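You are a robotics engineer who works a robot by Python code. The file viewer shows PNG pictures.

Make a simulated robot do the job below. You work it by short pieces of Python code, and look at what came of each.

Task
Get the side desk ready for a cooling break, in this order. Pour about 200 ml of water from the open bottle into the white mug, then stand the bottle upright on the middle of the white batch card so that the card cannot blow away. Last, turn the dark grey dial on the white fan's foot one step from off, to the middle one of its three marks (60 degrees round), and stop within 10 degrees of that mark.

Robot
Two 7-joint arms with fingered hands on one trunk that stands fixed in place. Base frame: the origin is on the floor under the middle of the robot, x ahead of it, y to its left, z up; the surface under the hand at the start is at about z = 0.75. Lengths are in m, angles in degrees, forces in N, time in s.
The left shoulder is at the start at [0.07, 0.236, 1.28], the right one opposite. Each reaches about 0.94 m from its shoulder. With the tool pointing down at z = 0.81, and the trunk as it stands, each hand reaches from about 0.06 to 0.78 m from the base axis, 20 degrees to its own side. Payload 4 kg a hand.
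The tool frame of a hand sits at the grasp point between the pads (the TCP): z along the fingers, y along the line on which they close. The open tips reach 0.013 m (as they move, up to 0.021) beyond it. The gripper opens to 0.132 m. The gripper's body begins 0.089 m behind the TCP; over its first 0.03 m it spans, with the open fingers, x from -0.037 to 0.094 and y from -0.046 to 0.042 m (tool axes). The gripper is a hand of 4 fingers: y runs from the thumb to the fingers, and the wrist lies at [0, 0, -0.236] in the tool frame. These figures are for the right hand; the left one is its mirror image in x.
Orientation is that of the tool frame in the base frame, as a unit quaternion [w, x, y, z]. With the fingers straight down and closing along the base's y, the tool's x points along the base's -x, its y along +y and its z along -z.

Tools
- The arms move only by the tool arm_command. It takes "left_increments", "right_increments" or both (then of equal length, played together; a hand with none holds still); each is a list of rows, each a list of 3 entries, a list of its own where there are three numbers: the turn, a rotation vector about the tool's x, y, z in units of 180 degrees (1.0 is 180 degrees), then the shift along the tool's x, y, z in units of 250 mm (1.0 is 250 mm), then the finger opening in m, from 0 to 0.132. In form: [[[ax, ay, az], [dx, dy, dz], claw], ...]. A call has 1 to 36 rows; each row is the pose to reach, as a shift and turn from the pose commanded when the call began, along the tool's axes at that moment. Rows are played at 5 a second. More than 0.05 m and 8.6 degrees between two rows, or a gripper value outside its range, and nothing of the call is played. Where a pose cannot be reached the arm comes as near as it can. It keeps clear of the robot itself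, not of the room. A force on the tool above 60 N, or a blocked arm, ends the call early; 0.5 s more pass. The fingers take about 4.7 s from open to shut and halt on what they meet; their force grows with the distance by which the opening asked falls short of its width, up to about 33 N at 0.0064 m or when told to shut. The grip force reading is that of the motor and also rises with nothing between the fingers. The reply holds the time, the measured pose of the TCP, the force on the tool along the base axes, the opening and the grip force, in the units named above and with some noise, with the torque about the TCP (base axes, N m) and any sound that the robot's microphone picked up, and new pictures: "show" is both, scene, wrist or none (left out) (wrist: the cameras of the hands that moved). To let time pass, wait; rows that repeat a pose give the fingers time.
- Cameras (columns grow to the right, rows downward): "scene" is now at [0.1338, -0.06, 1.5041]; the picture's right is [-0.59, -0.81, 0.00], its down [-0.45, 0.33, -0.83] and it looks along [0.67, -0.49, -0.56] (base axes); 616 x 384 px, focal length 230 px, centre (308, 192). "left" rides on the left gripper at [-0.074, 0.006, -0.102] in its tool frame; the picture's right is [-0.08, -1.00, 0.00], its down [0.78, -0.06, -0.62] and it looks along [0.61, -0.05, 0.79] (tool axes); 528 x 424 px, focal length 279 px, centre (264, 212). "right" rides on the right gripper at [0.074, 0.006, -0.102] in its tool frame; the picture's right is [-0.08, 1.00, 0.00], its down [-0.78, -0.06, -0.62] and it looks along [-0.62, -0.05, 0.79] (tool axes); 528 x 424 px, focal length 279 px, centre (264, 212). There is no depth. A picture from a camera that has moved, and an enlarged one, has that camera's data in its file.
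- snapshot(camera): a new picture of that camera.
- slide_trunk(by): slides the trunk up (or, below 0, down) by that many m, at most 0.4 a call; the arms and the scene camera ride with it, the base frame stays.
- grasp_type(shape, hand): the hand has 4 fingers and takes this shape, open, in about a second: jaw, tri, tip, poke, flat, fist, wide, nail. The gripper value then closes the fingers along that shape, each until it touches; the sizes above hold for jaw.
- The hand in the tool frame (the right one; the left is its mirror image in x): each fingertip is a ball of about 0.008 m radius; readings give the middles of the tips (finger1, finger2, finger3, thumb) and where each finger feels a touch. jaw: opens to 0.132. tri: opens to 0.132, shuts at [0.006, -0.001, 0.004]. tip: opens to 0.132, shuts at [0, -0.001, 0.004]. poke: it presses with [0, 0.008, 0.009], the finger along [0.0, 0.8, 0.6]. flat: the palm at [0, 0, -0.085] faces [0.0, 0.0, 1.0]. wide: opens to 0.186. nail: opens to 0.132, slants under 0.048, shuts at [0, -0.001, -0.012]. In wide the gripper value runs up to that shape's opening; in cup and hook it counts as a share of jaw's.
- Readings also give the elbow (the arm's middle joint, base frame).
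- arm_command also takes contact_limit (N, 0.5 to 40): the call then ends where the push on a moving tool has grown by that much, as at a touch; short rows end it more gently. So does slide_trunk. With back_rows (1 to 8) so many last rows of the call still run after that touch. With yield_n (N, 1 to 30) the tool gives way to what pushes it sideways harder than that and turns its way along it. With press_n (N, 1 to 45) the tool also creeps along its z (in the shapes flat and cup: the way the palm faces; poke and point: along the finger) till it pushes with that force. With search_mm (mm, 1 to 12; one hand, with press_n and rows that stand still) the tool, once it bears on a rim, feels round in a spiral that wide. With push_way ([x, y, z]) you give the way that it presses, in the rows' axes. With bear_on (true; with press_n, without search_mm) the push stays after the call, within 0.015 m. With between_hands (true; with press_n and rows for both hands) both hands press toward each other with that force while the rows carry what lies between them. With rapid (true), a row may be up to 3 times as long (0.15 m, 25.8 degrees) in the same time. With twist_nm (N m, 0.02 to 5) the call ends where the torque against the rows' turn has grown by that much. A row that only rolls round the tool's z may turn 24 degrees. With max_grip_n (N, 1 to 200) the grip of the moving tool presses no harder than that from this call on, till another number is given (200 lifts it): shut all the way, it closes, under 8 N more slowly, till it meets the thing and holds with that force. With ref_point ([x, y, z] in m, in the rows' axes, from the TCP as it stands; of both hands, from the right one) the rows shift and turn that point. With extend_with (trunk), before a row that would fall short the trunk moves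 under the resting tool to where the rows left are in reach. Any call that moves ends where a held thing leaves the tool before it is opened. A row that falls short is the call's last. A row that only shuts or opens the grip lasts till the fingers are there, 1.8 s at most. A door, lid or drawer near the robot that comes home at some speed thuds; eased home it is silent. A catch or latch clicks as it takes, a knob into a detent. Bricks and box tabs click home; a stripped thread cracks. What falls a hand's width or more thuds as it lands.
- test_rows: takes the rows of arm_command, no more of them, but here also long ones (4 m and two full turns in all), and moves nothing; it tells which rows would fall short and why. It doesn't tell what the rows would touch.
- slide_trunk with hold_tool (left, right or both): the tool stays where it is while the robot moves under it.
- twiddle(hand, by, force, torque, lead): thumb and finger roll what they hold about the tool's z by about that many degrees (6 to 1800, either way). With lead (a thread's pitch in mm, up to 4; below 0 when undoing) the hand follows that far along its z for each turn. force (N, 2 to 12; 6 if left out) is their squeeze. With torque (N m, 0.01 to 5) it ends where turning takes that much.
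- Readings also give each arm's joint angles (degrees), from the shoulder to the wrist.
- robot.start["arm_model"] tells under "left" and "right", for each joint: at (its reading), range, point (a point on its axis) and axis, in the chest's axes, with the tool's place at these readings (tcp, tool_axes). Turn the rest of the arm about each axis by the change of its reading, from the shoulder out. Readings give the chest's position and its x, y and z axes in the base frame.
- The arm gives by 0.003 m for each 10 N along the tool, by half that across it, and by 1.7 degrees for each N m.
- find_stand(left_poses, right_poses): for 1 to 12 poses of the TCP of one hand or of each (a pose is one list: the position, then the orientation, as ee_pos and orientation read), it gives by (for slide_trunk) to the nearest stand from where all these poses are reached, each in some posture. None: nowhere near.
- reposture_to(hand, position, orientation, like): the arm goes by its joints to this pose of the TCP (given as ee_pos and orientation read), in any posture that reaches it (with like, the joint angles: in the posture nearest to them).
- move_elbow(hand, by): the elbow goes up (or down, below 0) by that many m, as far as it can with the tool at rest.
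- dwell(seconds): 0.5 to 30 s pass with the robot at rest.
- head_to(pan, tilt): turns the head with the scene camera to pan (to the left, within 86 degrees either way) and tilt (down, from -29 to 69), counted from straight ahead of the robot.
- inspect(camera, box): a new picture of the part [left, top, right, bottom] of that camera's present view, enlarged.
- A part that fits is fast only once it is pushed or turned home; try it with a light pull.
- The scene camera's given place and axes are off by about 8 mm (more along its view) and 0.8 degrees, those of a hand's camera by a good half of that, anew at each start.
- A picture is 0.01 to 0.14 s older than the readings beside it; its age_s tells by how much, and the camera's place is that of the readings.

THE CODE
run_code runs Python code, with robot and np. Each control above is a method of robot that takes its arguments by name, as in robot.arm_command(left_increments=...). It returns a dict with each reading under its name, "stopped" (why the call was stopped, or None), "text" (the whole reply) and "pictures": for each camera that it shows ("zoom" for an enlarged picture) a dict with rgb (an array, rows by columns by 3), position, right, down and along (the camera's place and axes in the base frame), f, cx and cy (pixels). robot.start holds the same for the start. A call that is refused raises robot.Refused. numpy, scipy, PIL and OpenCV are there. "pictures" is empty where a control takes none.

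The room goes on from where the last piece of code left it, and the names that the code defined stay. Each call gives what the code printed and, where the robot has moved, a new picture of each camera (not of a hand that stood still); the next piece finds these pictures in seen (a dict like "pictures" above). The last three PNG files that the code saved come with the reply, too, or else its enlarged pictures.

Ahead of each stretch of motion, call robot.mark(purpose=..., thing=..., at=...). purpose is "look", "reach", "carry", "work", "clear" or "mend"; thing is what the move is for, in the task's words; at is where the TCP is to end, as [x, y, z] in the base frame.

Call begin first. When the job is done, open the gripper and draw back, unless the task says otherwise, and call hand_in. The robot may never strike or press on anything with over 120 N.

Request:
begin()

```text
The code runs in /workdir/runs/start0.
t: 0.0
left_ee_pos: [0.5584, -0.0471, 1.0914]
left_orientation: [0.0, 0.0, 1.0, 0.0]
left_force: [-0.1, -0.2, -0.5]
left_moment: [0.02, 0.04, 0.0]
left_width: 0.1321
left_gripper_force: 0.1
left_shape: jaw
left_fingertips: [[-0.024, 0.0738, 0.0051], [-0.0004, 0.0733, 0.005], [0.0232, 0.0737, 0.0055], [-0.0002, -0.0764, 0.0039]]
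left_joint angles: [113.8, -1.9, -104.6, 70.7, -83.6, 27.4, -108.9]
left_elbow: [0.3905, 0.1947, 1.414]
right_ee_pos: [0.4012, -0.5611, 1.1385]
right_orientation: [-0.001, 0.0, 1.0, 0.0]
right_force: [0.3, -0.3, 0.8]
right_moment: [-0.01, -0.04, 0.0]
right_width: 0.1318
right_gripper_force: 0.0
right_shape: jaw
right_fingertips: [[0.0234, 0.074, 0.0049], [0.0001, 0.0744, 0.0059], [-0.0233, 0.0741, 0.0055], [0.0, -0.074, 0.0042]]
right_joint angles: [-1.6, 126.9, -5.9, 100.6, -74.4, 34.6, 14.1]
right_elbow: [0.1101, -0.5172, 1.4836]
trunk travel left (down, up): [-0.759, 0.181]
chest position: [0.0037, -0.0024, 1.2805]
chest axes: [[1.0, -0.0002, -0.0034], [0.0002, 1.0, 0.0017], [0.0034, -0.0017, 1.0]]
head pan, tilt: [-36.1, 33.8]
at 0 s; pictures: scene, right, left
```

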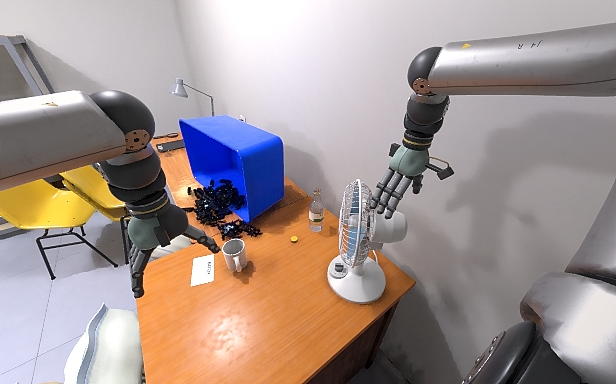

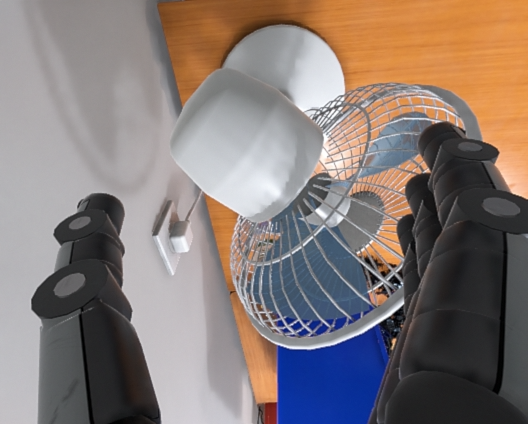

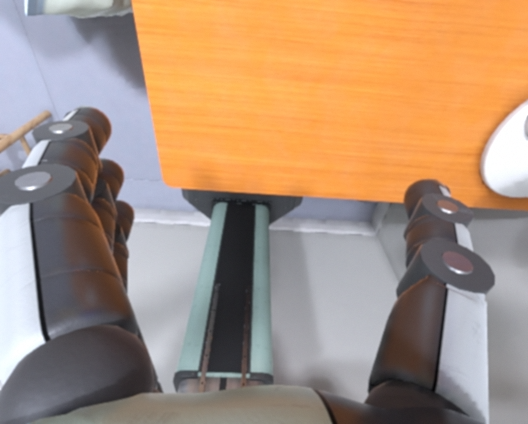

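```python
print(robot.start.keys())
print(robot.start['arm_model'])
from PIL import Image
def pdata(p):
    return {k:(np.round(v,4).tolist() if k!='rgb' else v.shape) for k,v in p.items()}
for k,p in robot.start['pictures'].items(): print(k,pdata(p))
Z={}
for name,box in [('bottle',[280,175,360,255]),('mug',[180,225,260,295]),('fan',[310,235,400,310])]:
    r=robot.inspect(camera='scene',box=box)
    Z[name]=r['pictures']['zoom']; print(pdata(Z[name]))
    Image.fromarray(Z[name]['rgb']).save(f'{name}.png')
```

```text
dict_keys(['stopped', 'text', 't', 'left_ee_pos', 'left_orientation', 'left_force', 'left_moment', 'left_width', 'left_gripper_force', 'left_shape', 'left_fingertips', 'left_joint angles', 'left_elbow', 'right_ee_pos', 'right_orientation', 'right_force', 'right_moment', 'right_width', 'right_gripper_force', 'right_shape', 'right_fingertips', 'right_joint angles', 'right_elbow', 'trunk travel left (down, up)', 'chest position', 'chest axes', 'head pan, tilt', 'pictures', 'arm_model'])
{'left': {'at': [113.79, -1.9, -104.6, 70.7, -83.65, 27.38, -108.93], 'range': [[-66.0, 170.0], [-23.0, 147.0], [-147.0, 147.0], [2.0, 144.0], [-84.0, 84.0], [-115.0, 115.0], [-172.0, 172.0]], 'point': [[0.0657, 0.1645, 0.0002], [0.0657, 0.2377, 0.0001], [0.1608, 0.2344, 0.0424], [0.3851, 0.1961, 0.1336], [0.5154, -0.0537, 0.1219], [0.5498, -0.0422, 0.0524], [0.5501, -0.0423, -0.0026]], 'axis': [[0.0, -1.0, 0.0017], [-0.4065, 0.0016, 0.9137], [-0.9132, 0.0324, -0.4063], [0.401, 0.2504, -0.8812], [-0.8377, -0.2892, -0.4633], [-0.3242, 0.946, -0.0042], [-0.0051, 0.0027, 1.0]], 'slides': [False, False, False, False, False, False, False], 'tcp': [0.551, -0.0428, -0.184], 'tool_axes': [[-1.0, 0.0002, -0.0051], [0.0002, 1.0, -0.0027], [0.0051, -0.0027, -1.0]]}, 'right': {'at': [-1.59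, 126.9, -5.94, 100.6, -74.4, 34.64, 14.11], 'range': [[-66.0, 170.0], [-23.0, 147.0], [-147.0, 147.0], [2.0, 144.0], [-84.0, 84.0], [-115.0, 115.0], [-172.0, 172.0]], 'point': [[0.0657, -0.16, 0.0008], [0.0656, -0.2333, 0.0009], [0.0672, -0.3165, 0.0636], [0.1019, -0.5127, 0.2065], [0.3806, -0.5137, 0.164], [0.3918, -0.5571, 0.0996], [0.3921, -0.5572, 0.0446]], 'axis': [[0.0, -1.0, 0.0017], [-0.9997, 0.0, 0.0244], [0.0146, -0.7987, 0.6016], [0.1229, 0.5985, 0.7916], [0.197, -0.7965, 0.5716], [0.9699, 0.2435, 0.0051], [0.0059, -0.0026, -1.0]], 'slides': [False, False, False, False, False, False, False], 'tcp': [0.3932, -0.5577, -0.1367], 'tool_axes': [[-1.0, 0.0003, -0.0059], [0.0003, 1.0, -0.0026], [0.0059, -0.0026, -1.0]]}}
scene {'position': [0.1338, -0.06, 1.5041], 'right': [-0.5891, -0.8081, 0.0006], 'down': [-0.4527, 0.3294, -0.8286], 'along': [0.6694, -0.4884, -0.5598], 'f': 230.5, 'cx': 308.0, 'cy': 192.0, 'age_s': 0.09, 'rgb': (384, 616, 3)}
right {'position': [0.3277, -0.5549, 1.2398], 'right': [0.079, 0.9969, 0.0003], 'down': [0.7858, -0.0626, 0.6154], 'along': [0.6135, -0.0484, -0.7882], 'f': 279.3, 'cx': 264.0, 'cy': 212.0, 'age_s': 0.077, 'rgb': (424, 528, 3)}
left {'position': [0.6329, -0.0414, 1.1916], 'right': [0.0761, -0.9971, 0.0], 'down': [-0.7843, -0.0598, 0.6175], 'along': [-0.6157, -0.047, -0.7866], 'f': 279.3, 'cx': 264.0, 'cy': 212.0, 'age_s': 0.082, 'rgb': (424, 528, 3)}
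{'position': [0.1338, -0.06, 1.5041], 'right': [-0.5891, -0.8081, 0.0006], 'down': [-0.4527, 0.3294, -0.8286], 'along': [0.6694, -0.4884, -0.5598], 'f': 1106.4, 'cx': 250.4, 'cy': 81.6, 'age_s': 0.09, 'rgb': (384, 616, 3)}
{'position': [0.1338, -0.06, 1.5041], 'right': [-0.5891, -0.8081, 0.0006], 'down': [-0.4527, 0.3294, -0.8286], 'along': [0.6694, -0.4884, -0.5598], 'f': 1264.4, 'cx': 790.7, 'cy': -181.0, 'age_s': 0.09, 'rgb': (384, 616, 3)}
{'position': [0.1338, -0.06, 1.5041], 'right': [-0.5891, -0.8081, 0.0006], 'down': [-0.4527, 0.3294, -0.8286], 'along': [0.6694, -0.4884, -0.5598], 'f': 1180.1, 'cx': 67.4, 'cy': -220.2, 'age_s': 0.09, 'rgb': (384, 616, 3)}
at 0 s; pictures: bottle.png, mug.png, fan.png
```

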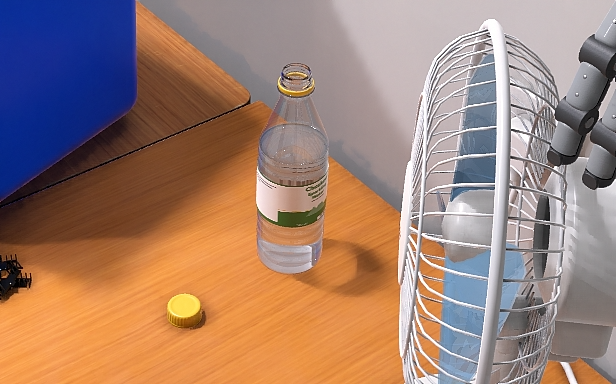

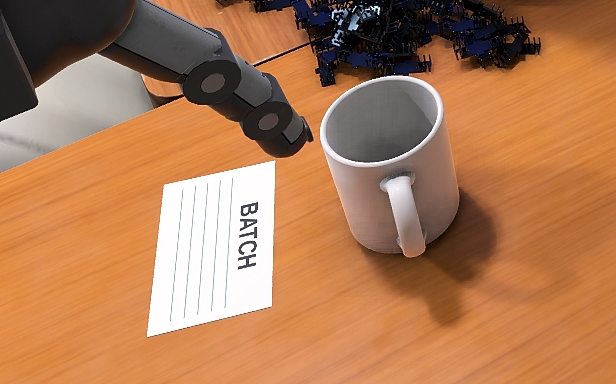

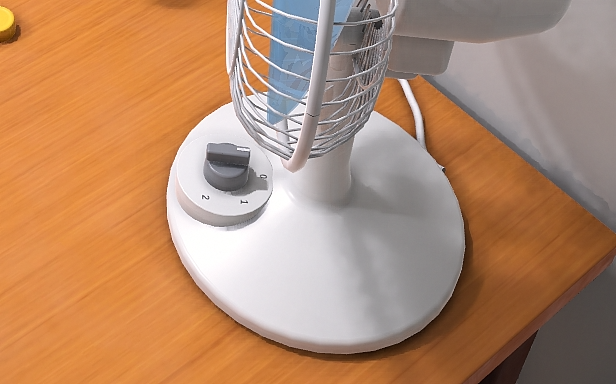

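```python
from scipy.spatial.transform import Rotation as Rot
def ray(p,u,v):
    d=np.array(p['along'])+np.array(p['right'])*(u-p['cx'])/p['f']+np.array(p['down'])*(v-p['cy'])/p['f']
    return np.array(p['position']),d/np.linalg.norm(d)
def onz(p,u,v,z=0.75):
    o,d=ray(p,u,v); return o+d*(z-o[2])/d[2]
def proj(p,X):
    d=np.array(X)-np.array(p['position'])
    a=d@np.array(p['along'])
    return np.stack([p['cx']+p['f']*(d@np.array(p['right']))/a,p['cy']+p['f']*(d@np.array(p['down']))/a],-1)
def tri(obs):
    A=np.zeros((3,3));b=np.zeros(3)
    for p,u,v in obs:
        o,d=ray(p,u,v);M=np.eye(3)-np.outer(d,d);A+=M;b+=M@o
    X=np.linalg.solve(A,b)
    return X,[np.round(proj(p,X)-[u,v],1) for p,u,v in obs]
np.set_printoptions(precision=4,suppress=True,linewidth=150)
S0=robot.start['pictures']
C=[onz(Z['mug'],*q) for q in [(164,184),(275,161),(272,306),(147,336)]]
print('card',C,np.mean(C,0),[np.linalg.norm(C[i]-C[i-1]) for i in range(4)])
print('mug',onz(Z['mug'],404,211))
print('bottle',onz(Z['bottle'],289,251),'cap',onz(Z['bottle'],185,315))
print('fan',[onz(Z['fan'],*q) for q in [(167,200),(466,240),(330,355)]])
print('desk',onz(S0['scene'],416,282),onz(S0['scene'],136,268),onz(Z['fan'],615,232),onz(Z['bottle'],257,102))
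print('desk right cam',onz(S0['right'],158,3),'left',onz(S0['left'],165,186),onz(S0['left'],133,0),onz(S0['left'],500,209))
for name,box in [('bottle2',[296,183,340,238]),('mug2',[212,232,258,278]),('dial',[322,252,358,284])]:
    r=robot.inspect(camera='scene',box=box)
    Z[name]=r['pictures']['zoom']; print(pdata(Z[name]))
    Image.fromarray(Z[name]['rgb']).resize((1232,768),Image.LANCZOS).save(f'{name}.png')
```

```text
card [array([ 0.9175, -0.0532,  0.75  ]), array([ 0.8908, -0.127 ,  0.75  ]), array([ 0.7657, -0.0857,  0.75  ]), array([ 0.7917, -0.0116,  0.75  ])] [ 0.8414 -0.0694  0.75  ] [np.float64(0.1325541207765201), np.float64(0.07852992885845013), np.float64(0.13178699070865196), np.float64(0.07856269352073944)]
mug [ 0.7885 -0.1884  0.75  ]
bottle [ 0.7703 -0.572   0.75  ] cap [ 0.7587 -0.441   0.75  ]
fan [array([ 0.5383, -0.4476,  0.75  ]), array([ 0.3849, -0.6007,  0.75  ]), array([ 0.3824, -0.4573,  0.75  ])]
desk [ 0.3188 -0.6906  0.75  ] [1.0022 0.142  0.75  ] [ 0.3252 -0.6938  0.75  ] [ 0.996  -0.6988  0.75  ]
desk right cam [ 0.3259 -0.7039  0.75  ] left [0.3349 0.1218 0.75  ] [0.6132 0.1226 0.75  ] [ 0.3306 -0.5362  0.75  ]
{'position': [0.1338, -0.06, 1.5041], 'right': [-0.5891, -0.8081, 0.0006], 'down': [-0.4527, 0.3294, -0.8286], 'along': [0.6694, -0.4884, -0.5598], 'f': 1609.3, 'cx': 238.2, 'cy': 62.8, 'age_s': 0.09, 'rgb': (384, 616, 3)}
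{'position': [0.1338, -0.06, 1.5041], 'right': [-0.5891, -0.8081, 0.0006], 'down': [-0.4527, 0.3294, -0.8286], 'along': [0.6694, -0.4884, -0.5598], 'f': 1924.1, 'cx': 917.4, 'cy': -333.9, 'age_s': 0.09, 'rgb': (384, 616, 3)}
{'position': [0.1338, -0.06, 1.5041], 'right': [-0.5891, -0.8081, 0.0006], 'down': [-0.4527, 0.3294, -0.8286], 'along': [0.6694, -0.4884, -0.5598], 'f': 2765.9, 'cx': -76.0, 'cy': -720.0, 'age_s': 0.09, 'rgb': (384, 616, 3)}
at 0 s; pictures: bottle2.png, mug2.png, dial.png
```

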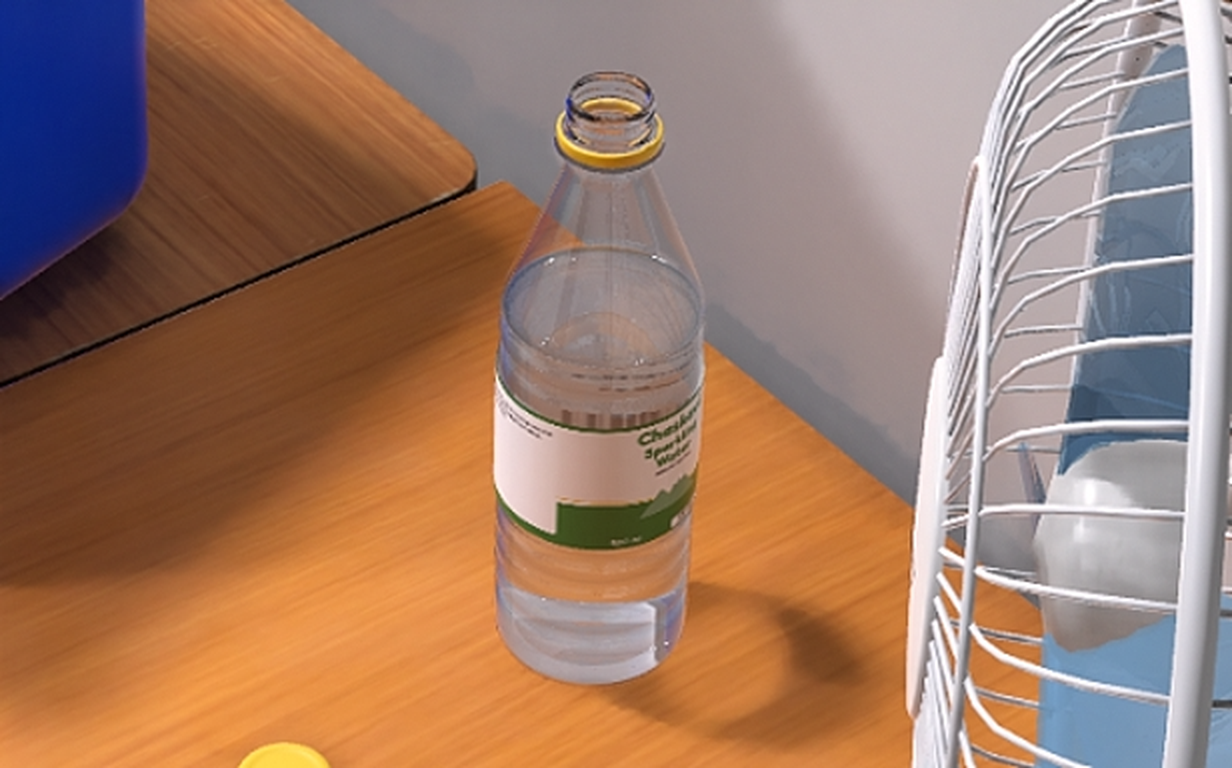

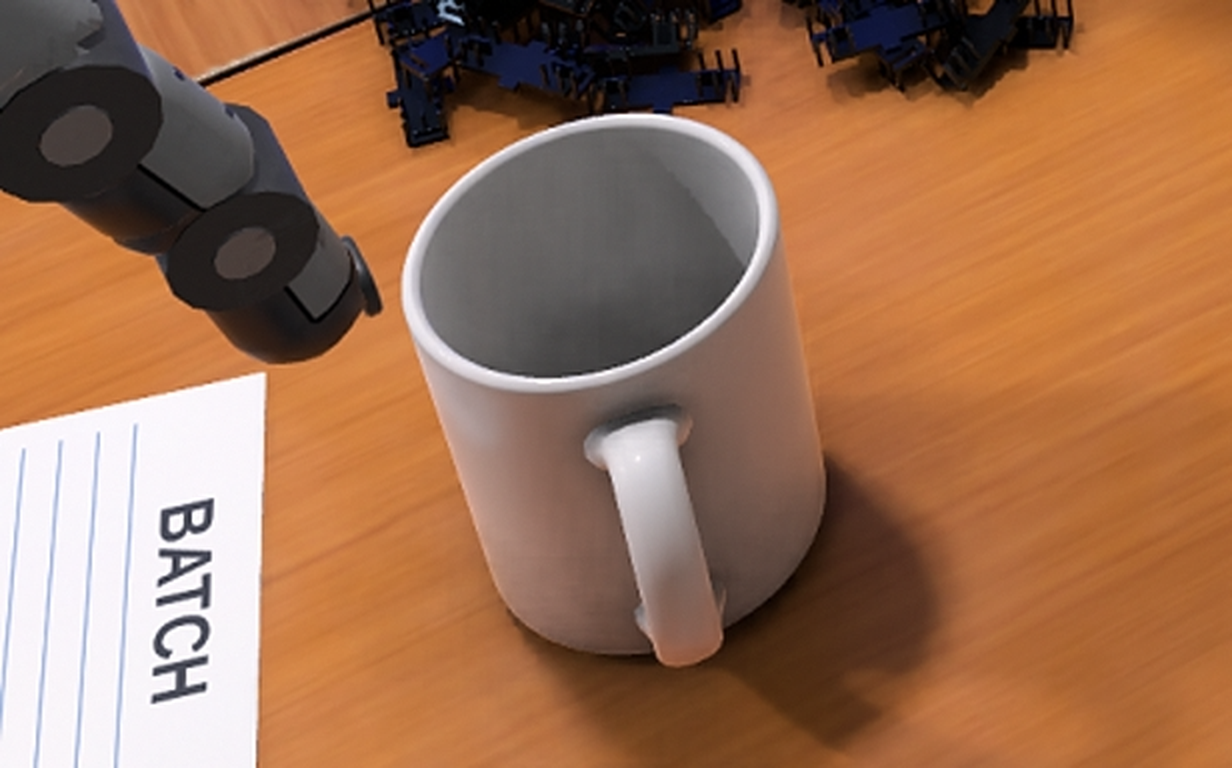

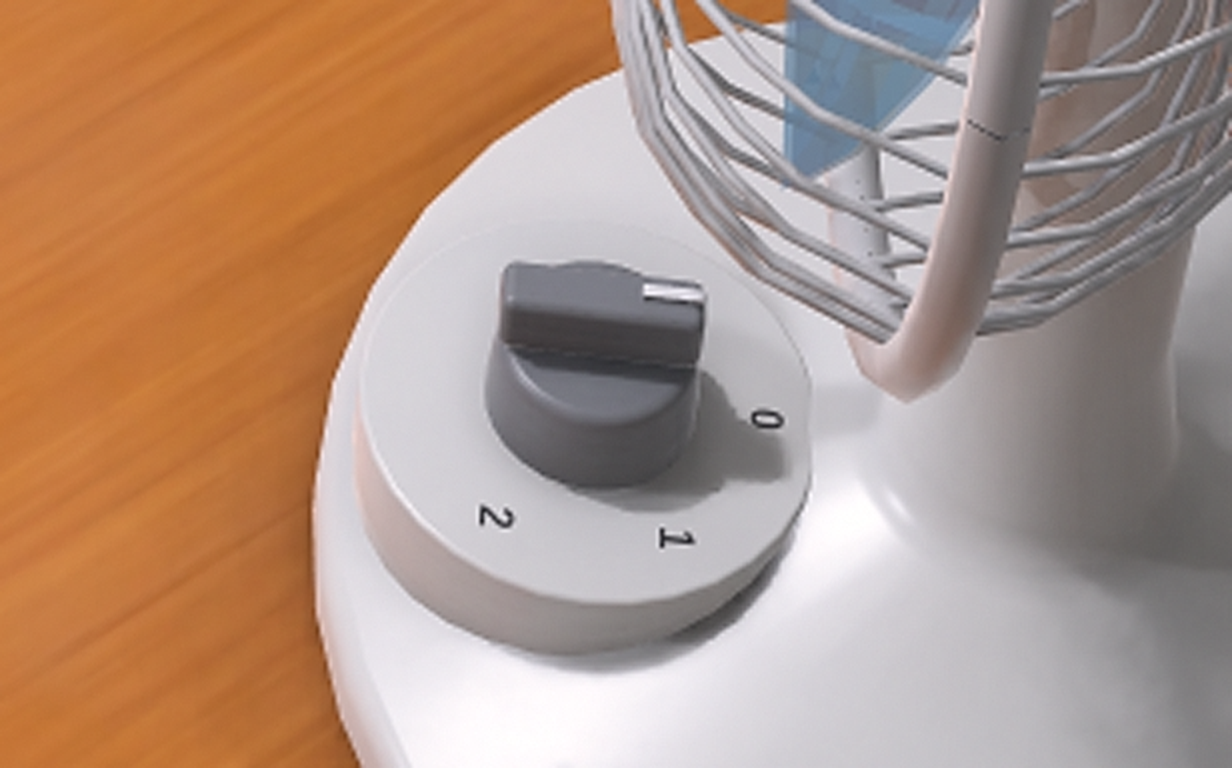

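```python
def zoom(name,cam,box,scale=2):
    r=robot.inspect(camera=cam,box=box)
    Z[name]=r['pictures']['zoom']
    im=Image.fromarray(Z[name]['rgb']); im.resize((im.width*scale,im.height*scale),Image.LANCZOS).save(f'{name}.png')
    return Z[name]
zoom('fanall','scene',[300,165,440,310])
zoom('rall','right',[130,0,500,360])
zoom('desk','scene',[120,110,400,300]);
```

```text
at 0 s; pictures: fanall.png, rall.png, desk.png
```

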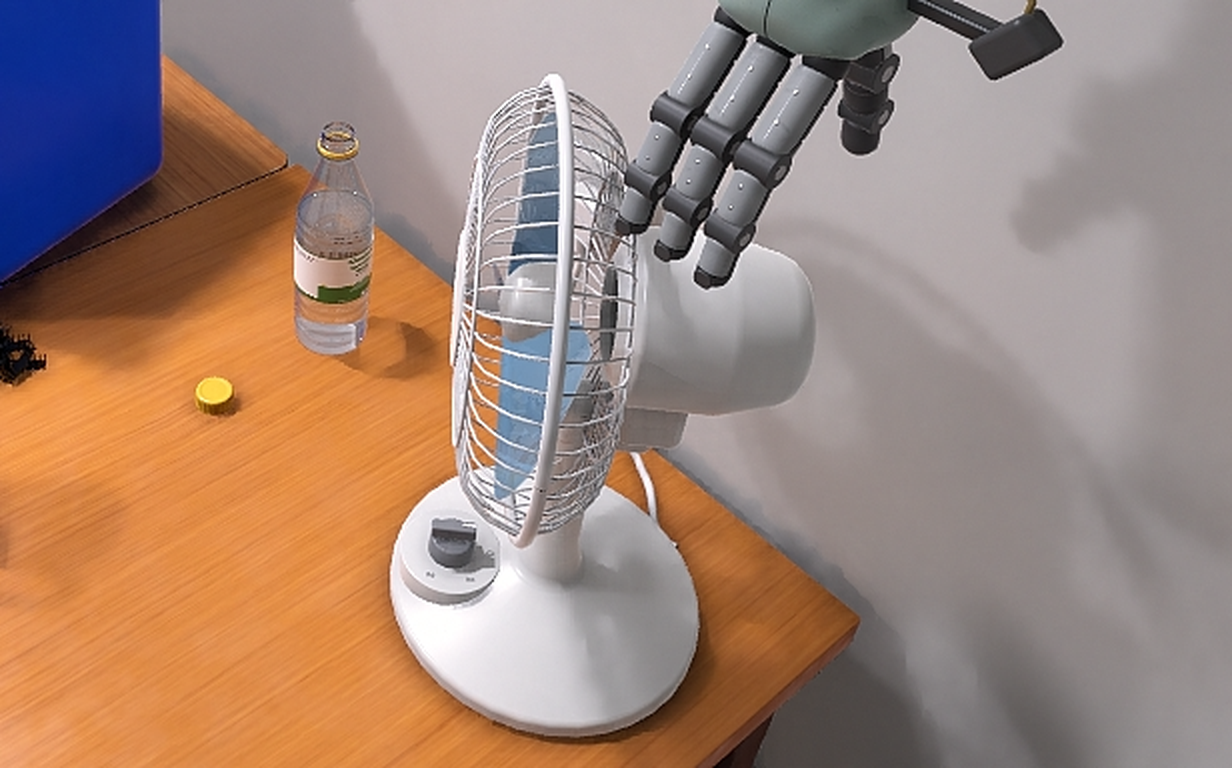

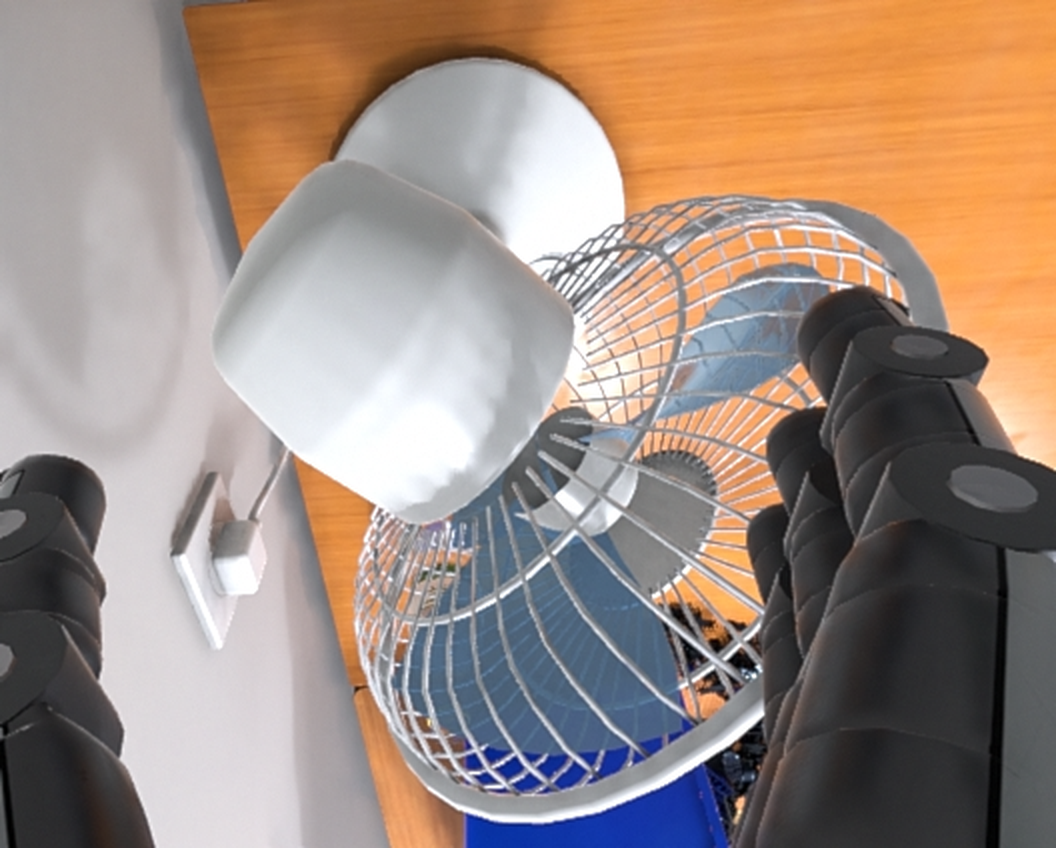

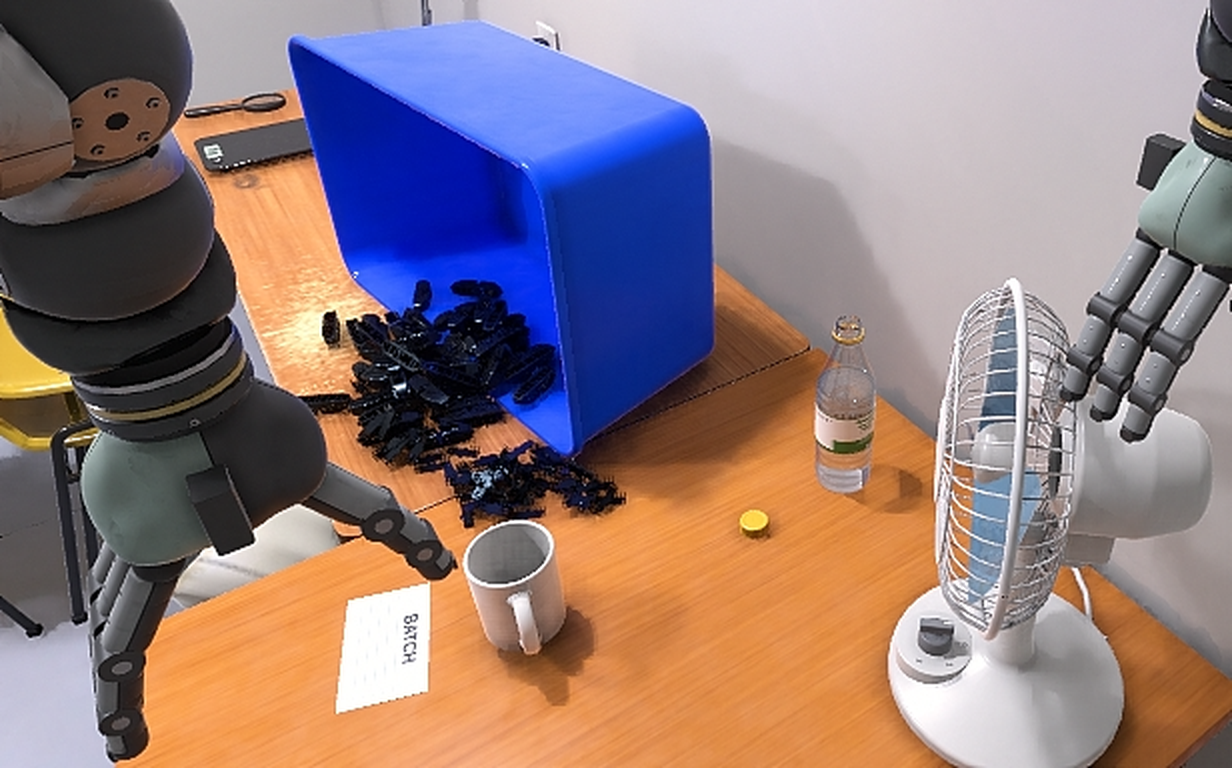

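```python
from scipy.optimize import least_squares
from PIL import ImageDraw
def circ(c,r,n=(0,0,1),N=360):
    n=np.array(n,float);n/=np.linalg.norm(n)
    a=np.cross(n,[0,0,1.]) if abs(n[2])<.9 else np.cross(n,[0,1.,0]); a/=np.linalg.norm(a); b=np.cross(n,a)
    t=np.linspace(0,2*np.pi,N)[:,None]
    return np.array(c)+r*(np.cos(t)*a+np.sin(t)*b)
def dpoly(P,q):
    A=P[:-1];B=P[1:];d=B-A
    t=np.clip(((q-A)*d).sum(1)/((d*d).sum(1)+1e-12),0,1)
    e=q-(A+t[:,None]*d);n=np.linalg.norm(e,axis=1);i=n.argmin()
    return n[i]*np.sign(d[i,0]*e[i,1]-d[i,1]*e[i,0])
def cres(p,X,pts,s=2):
    P=proj(p,X)*s
    return [dpoly(P,np.array(q,float)) for q in pts]
def nv(az,el): 
    az,el=np.radians([az,el]);return np.array([np.cos(az)*np.cos(el),np.sin(az)*np.cos(el),np.sin(el)])
rs=[(554,79),(565,120),(567,200),(563,290),(555,390),(545,470),(532,530),(522,541)]
rr=[(830,212),(890,250),(922,310),(750,700),(680,758),(600,792),(520,808),(450,793),(410,755)]
f=lambda x:cres(Z['fanall'],circ(x[:3],x[3],nv(x[4],x[5])),rs)+cres(Z['rall'],circ(x[:3],x[3],nv(x[4],x[5])),rr)
s=least_squares(f,[.47,-.5,.98,.11,45,0]);print('ring',s.x,np.round(s.fun,1));ring=s.x
bs=[(391,570),(400,630),(440,690),(500,724),(570,736),(640,717),(690,660),(698,610)]
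br=[(340,150),(380,95),(430,65),(480,58),(540,74),(590,115),(620,180)]
for z in (0.75,0.755,0.76):
    s=least_squares(lambda x:cres(Z['fanall'],circ([x[0],x[1],z],x[2]),bs),[.45,-.53,.1]);print('base scene',z,s.x,np.round(s.fun,1))
    s=least_squares(lambda x:cres(Z['rall'],circ([x[0],x[1],z],x[2]),br),[.45,-.53,.1]);print('base right',z,s.x,np.round(s.fun,1))
print('corner',tri([(Z['fanall'],859/2,620/2),(Z['rall'],184/2,8/2)]))
print('corner far',tri([(Z['bottle2'],505/2,181/2),(Z['rall'],354/2,686/2)]))
# mug
rim=[(402,290),(425,215),(490,153),(560,122),(640,113),(720,130),(765,170),(779,215),(755,285),(690,348),(620,380),(550,392),(470,380),(420,345)]
bot=[(505,605),(540,637),(600,654),(630,654),(740,615),(790,572),(820,520)]
f=lambda x:cres(Z['mug2'],circ([x[0],x[1],x[2]],x[3]),rim)+cres(Z['mug2'],circ([x[0],x[1],0.752],x[3]-0.0005),bot)
s=least_squares(f,[.79,-.19,.85,.04]);print('mug',s.x,np.round(s.fun,1))
# bottle
bb=[(498,630),(515,658),(550,678),(595,685),(640,675),(672,650),(686,615)]
s=least_squares(lambda x:cres(Z['bottle2'],circ([x[0],x[1],0.754],x[2]),bb),[.77,-.57,.03]);print('bottle',s.x,np.round(s.fun,1))
B=s.x[:2]
for z in np.arange(0.75,0.99,0.02): print(round(z,2),proj(Z['bottle2'],[*B,z])*2)
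st=robot.start
def qR(q): return Rot.from_quat([q[1],q[2],q[3],q[0]]).as_matrix()
def Rq(R): q=Rot.from_matrix(R).as_quat(); return [q[3],q[0],q[1],q[2]]
for t in st['right_fingertips']: print(proj(Z['fanall'],st['right_ee_pos']+qR(st['right_orientation'])@t)*2)
for t in st['left_fingertips']: print(proj(Z['desk'],st['left_ee_pos']+qR(st['left_orientation'])@t)*2)
```

```text
ring [ 0.4993 -0.5108  1.0097  0.1355 46.9816  0.0636] [ 1.6  3.6  2.4  0.6 -0.1  0.3  3.   7.4  3.5  3.8 -0.5 -1.8 -4.5  1.5  1.8  1.   2. ]
base scene 0.75 [ 0.4667 -0.5267  0.1079] [-1.4 -0.9  2.9  0.9 -0.3 -2.  -1.3  2.6]
base right 0.75 [ 0.4708 -0.539   0.106 ] [-0.9  0.3  1.3  0.2 -1.2 -0.7  1. ]
base scene 0.755 [ 0.4645 -0.5236  0.1072] [-1.4 -0.9  2.9  0.9 -0.3 -2.  -1.3  2.6]
base right 0.755 [ 0.4693 -0.5391  0.1049] [-0.9  0.3  1.3  0.2 -1.2 -0.7  1. ]
base scene 0.76 [ 0.4623 -0.5205  0.1064] [-1.4 -0.9  2.9  0.9 -0.3 -2.  -1.3  2.6]
base right 0.76 [ 0.4679 -0.5393  0.1039] [-0.9  0.3  1.3  0.2 -1.2 -0.7  1. ]
corner (array([ 0.3259, -0.7129,  0.7224]), [array([-0.2, -0.1]), array([-0.2, -0.3])])
corner far (array([ 1.0014, -0.708 ,  0.7424]), [array([0.4, 2.6]), array([-0.2,  1. ])])
mug [ 0.7917 -0.1902  0.8421  0.0416] [-3.2 -0.   2.7  2.8  0.3  0.4 -0.4  0.6 -0.   1.5  1.6  1.3  0.8 -0.3 -4.   0.6  2.8  3.  -0.2 -2.  -4.8]
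bottle [ 0.767  -0.5698  0.0322] [-1.   0.5  0.8  0.9 -0.3 -2.2  1.5]
0.75 [589.6867 626.0999]
0.77 [590.8927 582.0555]
0.79 [592.1238 537.0916]
0.81 [593.3809 491.1791]
0.83 [594.6648 444.2877]
0.85 [595.9763 396.3858]
0.87 [597.3164 347.4402]
0.89 [598.6861 297.4166]
0.91 [600.0862 246.2788]
0.93 [601.5179 193.9894]
0.95 [602.9822 140.5089]
0.97 [604.4802  85.7961]
[711.5646 260.6253]
[671.3686 237.8858]
[634.4971 213.5088]
[849.5873 135.5497]
[176.2529 656.5608]
[183.4675 687.6344]
[189.5596 722.5072]
[471.7475 555.5104]
at 0 s; pictures: none, as the robot has not moved
```

```python
AM=robot.start['arm_model']
CH0=np.array(st['chest position']);CA=np.array(st['chest axes']).T
def rv(a,t):
    K=np.array([[0,-a[2],a[1]],[a[2],0,-a[0]],[-a[1],a[0],0]]);return np.eye(3)+np.sin(t)*K+(1-np.cos(t))*K@K
def fk(q,hand='right',ch=None):
    ch=CH0 if ch is None else ch
    m=AM[hand];R=np.eye(3);t=np.zeros(3);P=[]
    for i in range(7):
        a=np.array(m['axis'][i]);a=a/np.linalg.norm(a);p=np.array(m['point'][i])
        P.append(R@p+t)
        Ri=rv(a,np.radians(q[i]-m['at'][i]))
        t=R@(p-Ri@p)+t;R=R@Ri
    return ch+CA@(R@np.array(m['tcp'])+t),CA@R@np.array(m['tool_axes']).T,ch+np.array(P)@CA.T
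print(fk(st['right_joint angles']))
LO,HI=np.array(AM['right']['range']).T
def hand_R(yaw,pitch,camdown=True):
    z=nv(yaw,-pitch);y=nv(yaw+90,0)*(1 if camdown else -1);return np.stack([np.cross(y,z),y,z],1)
FC=np.array([0.499,-0.511,1.01]);FN=nv(47,0)
def fan_d(X):
    X=np.atleast_2d(X);d=X-FC;a=d@FN;r=np.linalg.norm(d-a[:,None]*FN,axis=1)
    cage=np.hypot(np.maximum(r-0.09,0),a)-0.05
    mot=np.hypot(r,np.maximum(np.abs(a+0.07)-0.03,0))-0.055
    return np.minimum(cage,mot)
def arm_clear(q,ch=None):
    p,R,P=fk(q,ch=ch);o=[]
    for A,B_,r in [(P[2],P[3],.06),(P[3],P[4],.05),(P[4],P[5],.05),(P[5],p-R[:,2]*.11,.045)]:
        o.append(fan_d(np.linspace(A,B_,15)).min()-r)
    return np.array(o)
def ik(p,R,q0,ch=None,w=1e-4):
    def f(q):
        a,b,_=fk(q,ch=ch);return np.r_[(a-p)*10,Rot.from_matrix(b@R.T).as_rotvec()*2,w*(q-q0)]
    s=least_squares(f,np.clip(q0,LO+.1,HI-.1),bounds=(LO,HI));return s.x,np.linalg.norm(s.fun[:6])
rng=np.random.default_rng(0)
def explore(p,R,ch=None,n=14):
    out=[]
    for i in range(n):
        q,e=ik(np.array(p),R,rng.uniform(LO,HI),ch,w=2e-5)
        if e<0.01: out.append(q)
    for q in sorted(out,key=lambda q:q[1]): print(np.round(q),fk(q,ch=ch)[2][3].round(3),arm_clear(q,ch).round(3))
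for yaw,pit in [(-45,15),(-60,15),(-60,25)]:
    print('grasp',yaw,pit);explore([.77,-.575,.85],hand_R(yaw,pit))
```

```text
(array([ 0.3966, -0.56  ,  1.1416]), array([[-1.    , -0.0001,  0.0031],
       [-0.0001,  1.    , -0.0016],
       [-0.0031, -0.0016, -1.    ]]), array([[ 0.0694, -0.1624,  1.2808],
       [ 0.0693, -0.2357,  1.2808],
       [ 0.0711, -0.319 ,  1.3433],
       [ 0.1062, -0.5155,  1.4858],
       [ 0.3848, -0.5163,  1.4425],
       [ 0.3958, -0.5596,  1.3779],
       [ 0.396 , -0.5597,  1.3229]]))
grasp -45 15
[  60.   -6.  107.   42.  -20.    4. -172.] [ 0.366 -0.23   1.097] [0.13  0.04  0.043 0.051]
[  44.   -4.   56.   44.    8.    8. -125.] [ 0.323 -0.239  1.041] [0.129 0.033 0.043 0.051]
[ 65.  -3. 125.  40. -27.  -1. 172.] [ 0.376 -0.243  1.115] [0.121 0.043 0.046 0.051]
[  40.    1.   38.   42.   18.    5. -108.] [ 0.309 -0.259  1.029] [0.118 0.03  0.046 0.051]
[ 44.  32. -66.  39.  29. -40. -13.] [ 0.294 -0.398  1.069] [ 0.045 -0.05  -0.     0.051]
[  65.   36. -115.   44.   -0.  -52.   42.] [ 0.334 -0.417  1.144] [ 0.035 -0.063  0.001  0.051]
[ 53.  37. -89.  43.  18. -48.  11.] [ 0.307 -0.418  1.103] [ 0.038 -0.07  -0.01   0.051]
[  63.   37. -109.   44.    4.  -52.   35.] [ 0.327 -0.42   1.135] [ 0.035 -0.068 -0.003  0.051]
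[  60.   37. -104.   44.    8.  -51.   28.] [ 0.321 -0.422  1.127] [ 0.035 -0.07  -0.007  0.051]
grasp -60 15
[  58.    6.   77.   11.   10.   39. -137.] [ 0.362 -0.301  1.103] [0.071 0.032 0.085 0.098]
[  57.    9.   92.    5.   -5.   43. -157.] [ 0.353 -0.322  1.097] [0.056 0.015 0.072 0.098]
[  57.   10.   90.    4.   -3.   43. -154.] [ 0.354 -0.324  1.099] [0.054 0.014 0.073 0.098]
[ 56.  16. -84.   9.  11. -49.  16.] [ 0.355 -0.302  1.092] [0.069 0.021 0.063 0.098]
[  60.   17. -102.   11.  -11.  -50.   43.] [ 0.362 -0.305  1.105] [0.068 0.024 0.074 0.098]
[ 56.  18. -85.  13.  10. -51.  17.] [ 0.353 -0.313  1.093] [0.062 0.014 0.062 0.098]
[ 60.  19. -99.  15.  -8. -52.  39.] [ 0.36  -0.319  1.106] [0.058 0.014 0.069 0.098]
grasp -60 25
[ 68.  -0. 125.  28. -17.  24. 172.] [ 0.384 -0.261  1.132] [0.109 0.06  0.091 0.092]
[ 67.   4. 144.  20. -31.  21. 151.] [ 0.377 -0.281  1.123] [0.09  0.053 0.099 0.092]
[ 66.   5. 147.  17. -32.  21. 148.] [ 0.374 -0.285  1.118] [0.086 0.05  0.1   0.092]
[  62.    7.   57.    9.   34.   23. -114.] [ 0.378 -0.305  1.133] [0.073 0.042 0.101 0.092]
[  63.    9.   60.    5.   33.   26. -116.] [ 0.378 -0.315  1.139] [0.068 0.036 0.101 0.092]
[ 51.  17. -43.  19.  31. -42. -30.] [ 0.348 -0.316  1.088] [0.06  0.018 0.076 0.092]
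[  67.   18. -114.   16.  -33.  -38.   64.] [ 0.377 -0.319  1.139] [0.065 0.029 0.091 0.092]
[ 64.  26. -94.  27. -20. -52.  42.] [ 0.36  -0.363  1.136] [ 0.039 -0.009  0.065  0.092]
[ 62.  28. -88.  29. -15. -54.  35.] [ 0.355 -0.369  1.131] [ 0.036 -0.016  0.059  0.092]
[ 57.  28. -75.  31.   0. -56.  15.] [ 0.342 -0.373  1.111] [ 0.033 -0.025  0.05   0.092]
at 0 s; pictures: none, as the robot has not moved
```

```python
def ik3(p,R,j3,q0,ch=None):
    idx=[0,1,3,4,5,6]
    def full(x): q=np.zeros(7);q[idx]=x;q[2]=j3;return q
    def f(x):
        a,b,_=fk(full(x),ch=ch);return np.r_[(a-p)*10,Rot.from_matrix(b@R.T).as_rotvec()*2]
    lo=LO.copy();hi=HI.copy();lo[6]=-400;hi[6]=400
    s=least_squares(f,np.clip(q0,lo+.1,hi-.1)[idx],bounds=(lo[idx],hi[idx]));return full(s.x),np.linalg.norm(s.fun)
for dz in (0,-0.1,-0.2):
  ch=CH0+[0,0,dz]
  for yaw in (-50,-58,-66):
    for j3 in (-40,0,40,80):
        q,e=ik3(np.array([.775,-.582,.853]),hand_R(yaw,20),j3,np.array([45,5,0,40,10,0,-80-j3*.8]),ch)
        print(dz,yaw,np.round(q),round(e,3),fk(q,ch=ch)[2][3].round(3),arm_clear(q,ch).round(3))
def rows_from(p0,R0,poses):
    return [[(Rot.from_matrix(R0.T@R).as_rotvec()/np.pi).tolist(),(R0.T@(np.array(p)-p0)/0.25).tolist(),float(w)] for p,R,w in poses]
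p0=np.array(st['right_ee_pos']);R0=qR(st['right_orientation'])
r=robot.test_rows(right_increments=rows_from(p0,R0,[([.4,-.56,1.22],R0,.132),([.55,-.25,1.2],hand_R(-20,60),.132),([.68,-.35,.95],hand_R(-50,20),.132),([.775,-.582,.853],hand_R(-55,20),.132)]))
print(r)
```

```text
0 -50 [ 43.  24. -40.  33.  32. -35. -36.] 0.0 [ 0.309 -0.356  1.058] [ 0.05  -0.019  0.036  0.065]
0 -50 [ 42.  11.   0.  31.  36. -13. -73.] 0.0 [ 0.322 -0.305  1.051] [0.075 0.021 0.063 0.065]
0 -50 [  46.    1.   40.   36.   25.    4. -109.] 0.0 [ 0.336 -0.263  1.057] [0.104 0.04  0.063 0.065]
0 -50 [  55.   -5.   80.   40.    4.   11. -147.] 0.0 [ 0.359 -0.234  1.086] [0.126 0.046 0.059 0.065]
0 -58 [ 54.  13. -40.   8.  35. -30. -32.] 0.037 [ 0.36  -0.295  1.097] [0.075 0.032 0.075 0.085]
0 -58 [ 54.   9.   0.  10.  42.  -6. -67.] 0.084 [ 0.367 -0.291  1.107] [0.079 0.045 0.084 0.08 ]
0 -58 [  57.    7.   40.   11.   36.   17. -100.] 0.041 [ 0.371 -0.296  1.116] [0.076 0.043 0.089 0.085]
0 -58 [  58.   -0.   80.   26.   11.   26. -143.] 0.0 [ 0.368 -0.265  1.103] [0.1   0.049 0.083 0.089]
0 -66 [ 55.  12. -40.   8.  36. -35. -31.] 0.199 [ 0.365 -0.289  1.104] [0.08  0.041 0.088 0.088]
0 -66 [ 56.   8.   0.   9.  46.  -9. -65.] 0.263 [ 0.371 -0.285  1.113] [0.084 0.055 0.093 0.081]
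0 -66 [ 58.   6.  40.  12.  41.  17. -97.] 0.225 [ 0.375 -0.29   1.121] [0.082 0.053 0.097 0.085]
0 -66 [  61.    6.   80.   11.   18.   38. -136.] 0.117 [ 0.372 -0.304  1.121] [0.072 0.036 0.094 0.097]
-0.1 -50 [ 41.  34. -40.  58.  31. -52. -41.] 0.0 [ 0.283 -0.415  0.971] [ 0.047 -0.04   0.025  0.065]
-0.1 -50 [ 38.  13.   0.  56.  40. -30. -84.] 0.0 [ 0.301 -0.314  0.932] [0.09  0.028 0.063 0.065]
-0.1 -50 [  46.   -5.   40.   58.   30.  -10. -121.] 0.0 [ 0.336 -0.223  0.956] [0.141 0.063 0.063 0.065]
-0.1 -50 [  62.  -15.   80.   61.   10.   -1. -154.] 0.0 [ 0.376 -0.177  1.025] [0.168 0.071 0.063 0.065]
-0.1 -58 [ 46.  27. -40.  47.  42. -52. -47.] 0.0 [ 0.316 -0.373  0.976] [ 0.032 -0.01   0.07   0.089]
-0.1 -58 [ 46.   9.   0.  43.  49. -24. -85.] 0.0 [ 0.336 -0.292  0.963] [0.079 0.05  0.094 0.089]
-0.1 -58 [  52.   -5.   40.   48.   38.   -1. -117.] 0.0 [ 0.357 -0.228  0.984] [0.126 0.081 0.094 0.089]
-0.1 -58 [  64.  -13.   80.   53.   15.   12. -151.] 0.0 [ 0.383 -0.188  1.036] [0.158 0.088 0.094 0.089]
-0.1 -66 [ 54.  18. -40.  28.  47. -50. -48.] 0.0 [ 0.357 -0.322  1.003] [0.039 0.025 0.111 0.109]
-0.1 -66 [ 62.   7.   0.  13.  55. -15. -75.] 0.0 [ 0.388 -0.277  1.045] [0.071 0.066 0.123 0.109]
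-0.1 -66 [  61.   -0.   40.   27.   48.   11. -107.] 0.0 [ 0.385 -0.256  1.034] [0.091 0.078 0.123 0.109]
-0.1 -66 [  67.   -9.   80.   41.   21.   25. -146.] 0.0 [ 0.392 -0.213  1.049] [0.132 0.093 0.121 0.109]
-0.2 -50 [ 45.  41. -40.  70.  26. -64. -41.] 0.0 [ 0.282 -0.45   0.905] [ 0.061 -0.039  0.018  0.065]
-0.2 -50 [ 41.  14.   0.  66.  46. -41. -96.] 0.0 [ 0.315 -0.319  0.848] [0.112 0.046 0.063 0.065]
-0.2 -50 [  52.   -9.   40.   69.   36.  -18. -132.] 0.0 [ 0.357 -0.204  0.886] [0.168 0.08  0.063 0.065]
-0.2 -50 [  71.  -19.   80.   71.   17.   -6. -163.] 0.0 [ 0.392 -0.151  0.978] [0.191 0.081 0.063 0.065]
-0.2 -58 [ 50.  32. -40.  60.  45. -64. -57.] 0.0 [ 0.317 -0.403  0.901] [ 0.04  -0.005  0.074  0.089]
-0.2 -58 [ 48.  10.   0.  56.  55. -34. -99.] 0.0 [ 0.345 -0.295  0.876] [0.1   0.067 0.094 0.089]
-0.2 -58 [  57.   -8.   40.   60.   43.   -8. -130.] 0.0 [ 0.372 -0.205  0.91 ] [0.156 0.1   0.094 0.089]
-0.2 -58 [  73.  -18.   80.   65.   20.    6. -160.] 0.0 [ 0.396 -0.157  0.986] [0.184 0.102 0.094 0.089]
-0.2 -66 [ 56.  23. -40.  44.  56. -61. -64.] 0.0 [ 0.354 -0.354  0.918] [0.033 0.022 0.12  0.109]
-0.2 -66 [ 57.   7.   0.  40.  62. -27. -95.] 0.0 [ 0.375 -0.278  0.919] [0.085 0.077 0.123 0.109]
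-0.2 -66 [  63.   -6.   40.   47.   51.    2. -123.] 0.0 [ 0.389 -0.219  0.942] [0.132 0.107 0.123 0.109]
-0.2 -66 [  75.  -15.   80.   55.   24.   19. -155.] 0.0 [ 0.402 -0.174  0.995] [0.167 0.114 0.123 0.109]
{'stopped': None, 'text': 'right hand would fall short: row 3, 4 (row 3: joint 2, 5 at its end (1 is at the shoulder); short by 0.173 m and 30.0 degrees; another posture of the arm reaches the last pose; with extend_with the robot looks for a place from which the rows are in reach)\nright fingertips at the last pose, as now bent (base frame): [[0.833, -0.537, 0.831], [0.837, -0.543, 0.853], [0.842, -0.55, 0.875], [0.715, -0.628, 0.853]]', 'right hand would fall short': 'row 3, 4 (row 3: joint 2, 5 at its end (1 is at the shoulder); short by 0.173 m and 30.0 degrees; another posture of the arm reaches the last pose; with extend_with the robot looks for a place from which the rows are in reach)', 'right fingertips at the last pose, as now bent (base frame)': [[0.833, -0.537, 0.831], [0.837, -0.543, 0.853], [0.842, -0.55, 0.875], [0.715, -0.628, 0.853]], 'pictures': {}}
at 0 s; pictures: scene
```

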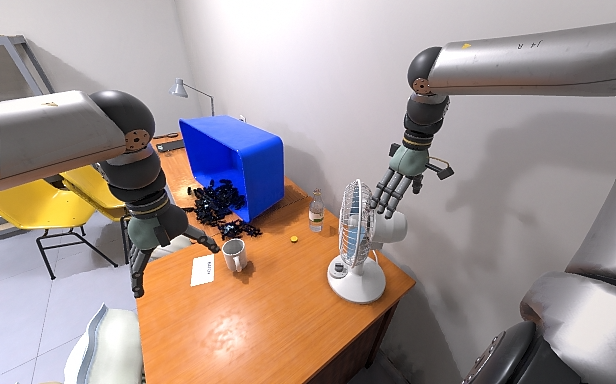

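```python
def onplane(p,u,v,c,n):
    o,d=ray(p,u,v);return o+d*((np.array(c)-o)@n)/(d@n)
for nm,(u,v) in dict(top=(603,285),plate=(585,410)).items():
    print(nm,onplane(Z['dial'],u/2,v/2,[.4655,-.525,0],nv(137,0)))
zt=0.812
a,b=onz(Z['dial'],503/2,275/2,zt),onz(Z['dial'],705/2,296/2,zt);print(a,b,np.linalg.norm(a-b),np.degrees(np.arctan2(*(a-b)[1::-1])))
c=onz(Z['dial'],585/2,410/2,.785)
for u,v in [(766,419),(677,539),(496,518)]:
    d=onz(Z['dial'],u/2,v/2,.785)-c;print(np.linalg.norm(d),np.degrees(np.arctan2(d[1],d[0])))
ch=CH0+[0,0,-.1]
print('dial')
for el in (30,40):
  for phi in (125,110,65,50):
    for j3 in (-40,0,40):
        q,e=ik3(np.array([.517,-.484,.803]),hand_R(phi-180,el),j3,np.array([45,5,0,70,30,-30,-80-j3*.8]),ch)
        print(el,phi,np.round(q),round(e,3),fk(q,ch=ch)[2][3].round(3),arm_clear(q,ch).round(3))
q0=np.array(st['right_joint angles'])
for tgt,R in [([.69,-.44,1.02],hand_R(-58,25))]:
    q1,e=ik3(np.array(tgt),R,30,np.array([45,5,0,40,10,0,-100]));print(q1,e)
    for s_ in np.linspace(0,1,13):
        q=q0+(q1-q0)*s_;p,R_,P=fk(q);print(round(s_,2),p.round(3),R_[:,2].round(2),P[3].round(2),P[4].round(2))
```

```text
top [ 0.5103 -0.477   0.8163]
plate [ 0.5106 -0.4766  0.7866]
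[ 0.5231 -0.4685  0.812 ] [ 0.502  -0.4908  0.812 ] 0.030698916100951407 46.590862749660175
0.027940680227563283 -129.48772301535828
0.026022569464463397 169.85752832141145
0.02519242676168717 105.25313347366213
dial
30 125 [  6.  46. -40. 110.  84. -69. -75.] 0.198 [ 0.12  -0.472  0.93 ] [0.211 0.107 0.039 0.004]
30 125 [   0.    2.    0.  112.   69.  -42. -113.] 0.0 [ 0.102 -0.246  0.834] [0.298 0.13  0.053 0.01 ]
30 125 [   9.  -23.   40.  116.   21.  -45. -118.] 0.522 [ 0.144 -0.119  0.861] [ 0.322  0.082  0.009 -0.015]
30 110 [ 10.  45. -40. 105.  84. -75. -68.] 0.572 [ 0.137 -0.469  0.931] [ 0.194  0.086  0.021 -0.002]
30 110 [  11.   -4.    0.  101.   83.  -31. -116.] 0.0 [ 0.166 -0.212  0.847] [0.271 0.146 0.072 0.02 ]
30 110 [  34.  -23.   40.   97.   64.  -22. -138.] 0.638 [ 0.271 -0.119  0.921] [ 0.262  0.074  0.011 -0.017]
30 65 [  32.   38.  -40.   79.    0. -115.   31.] 0.63 [ 0.242 -0.434  0.952] [ 0.088 -0.01   0.033  0.04 ]
30 65 [ 15.  -5.   0.  85.  84. -18. -85.] 1.181 [ 0.189 -0.204  0.855] [0.26  0.175 0.109 0.051]
30 65 [ 44. -22.  40.  70.  84.  10. -97.] 0.301 [ 0.316 -0.125  0.961] [0.236 0.16  0.113 0.037]
30 50 [  66.   11.  -40.    2.  -25. -111.   61.] 0.406 [ 0.393 -0.282  1.06 ] [0.067 0.051 0.112 0.075]
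30 50 [ 17.  -3.   0.  79.  84. -21. -74.] 1.62 [ 0.203 -0.217  0.859] [0.243 0.166 0.103 0.056]
30 50 [ 43. -22.  40.  72.  84.  10. -91.] 0.743 [ 0.313 -0.125  0.957] [0.238 0.155 0.106 0.031]
40 125 [  9.  59. -40. 115.  42. -90. -30.] 0.0 [ 0.125 -0.522  0.989] [ 0.198  0.047  0.022 -0.008]
40 125 [   7.    5.    0.  111.   83.  -55. -126.] 0.0 [ 0.143 -0.264  0.841] [ 0.263  0.1    0.022 -0.008]
40 125 [  28.  -23.   40.  112.   63.  -48. -156.] 0.356 [ 0.244 -0.119  0.902] [ 0.276  0.041 -0.028 -0.043]
40 110 [  17.   54.  -40.  110.   19. -103.   -3.] 0.0 [ 0.156 -0.507  0.979] [0.172 0.019 0.021 0.003]
40 110 [  10.   -1.    0.  104.   84.  -42. -117.] 0.222 [ 0.162 -0.232  0.844] [0.265 0.126 0.05  0.012]
40 110 [  36.  -23.   40.  101.   72.  -29. -147.] 0.405 [ 0.281 -0.119  0.93 ] [ 0.257  0.065 -0.    -0.026]
40 65 [  30.   40.  -40.   84.   17. -115.   18.] 0.535 [ 0.23  -0.445  0.953] [ 0.098 -0.009  0.027  0.027]
40 65 [ 15.  -3.   0.  87.  84. -28. -82.] 1.223 [ 0.191 -0.218  0.854] [0.251 0.157 0.088 0.046]
40 65 [  44.  -22.   40.   77.   84.    2. -102.] 0.335 [ 0.316 -0.123  0.962] [0.238 0.144 0.092 0.025]
40 50 [  61.   16.  -40.   16.   12. -115.   24.] 0.589 [ 0.377 -0.31   1.034] [0.042 0.028 0.106 0.066]
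40 50 [ 66.   7.   0.   2.  84. -57. -47.] 0.89 [ 0.396 -0.278  1.066] [0.071 0.066 0.084 0.043]
40 50 [ 43. -22.  40.  77.  84.   2. -92.] 0.727 [ 0.313 -0.123  0.958] [0.239 0.142 0.09  0.024]
[  45.7146  -23.       30.       80.6303   59.7397  -12.8804 -135.7851] 0.2734064808081818
0.0 [ 0.397 -0.56   1.142] [ 0. -0. -1.] [ 0.11 -0.52  1.49] [ 0.38 -0.52  1.44]
0.08 [ 0.482 -0.527  1.13 ] [ 0.3   0.19 -0.93] [ 0.09 -0.55  1.42] [ 0.38 -0.55  1.42]
0.17 [ 0.563 -0.493  1.156] [ 0.57  0.36 -0.74] [ 0.09 -0.58  1.36] [ 0.37 -0.57  1.39]
0.25 [ 0.628 -0.473  1.211] [ 0.78  0.46 -0.43] [ 0.1  -0.58  1.28] [ 0.37 -0.59  1.35]
0.33 [ 0.67  -0.474  1.281] [ 0.89  0.45 -0.07] [ 0.12 -0.57  1.22] [ 0.38 -0.59  1.31]
0.42 [ 0.688 -0.502  1.347] [0.9  0.33 0.28] [ 0.14 -0.55  1.15] [ 0.4  -0.59  1.27]
0.5 [ 0.687 -0.55   1.39 ] [0.84 0.11 0.54] [ 0.18 -0.51  1.1 ] [ 0.42 -0.57  1.23]
0.58 [ 0.677 -0.606  1.396] [ 0.72 -0.18  0.67] [ 0.21 -0.46  1.06] [ 0.45 -0.54  1.19]
0.67 [ 0.668 -0.653  1.36 ] [ 0.6  -0.48  0.64] [ 0.25 -0.4   1.03] [ 0.48 -0.5   1.16]
0.75 [ 0.667 -0.673  1.288] [ 0.5  -0.73  0.46] [ 0.28 -0.33  1.02] [ 0.51 -0.44  1.14]
0.83 [ 0.677 -0.65   1.195] [ 0.45 -0.87  0.17] [ 0.3  -0.26  1.02] [ 0.54 -0.37  1.13]
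0.92 [ 0.693 -0.578  1.098] [ 0.44 -0.88 -0.16] [ 0.32 -0.19  1.04] [ 0.56 -0.3   1.14]
1.0 [ 0.704 -0.459  1.017] [ 0.44 -0.76 -0.48] [ 0.32 -0.11  1.07] [ 0.57 -0.21  1.15]
at 0 s; pictures: none, as the robot has not moved
```

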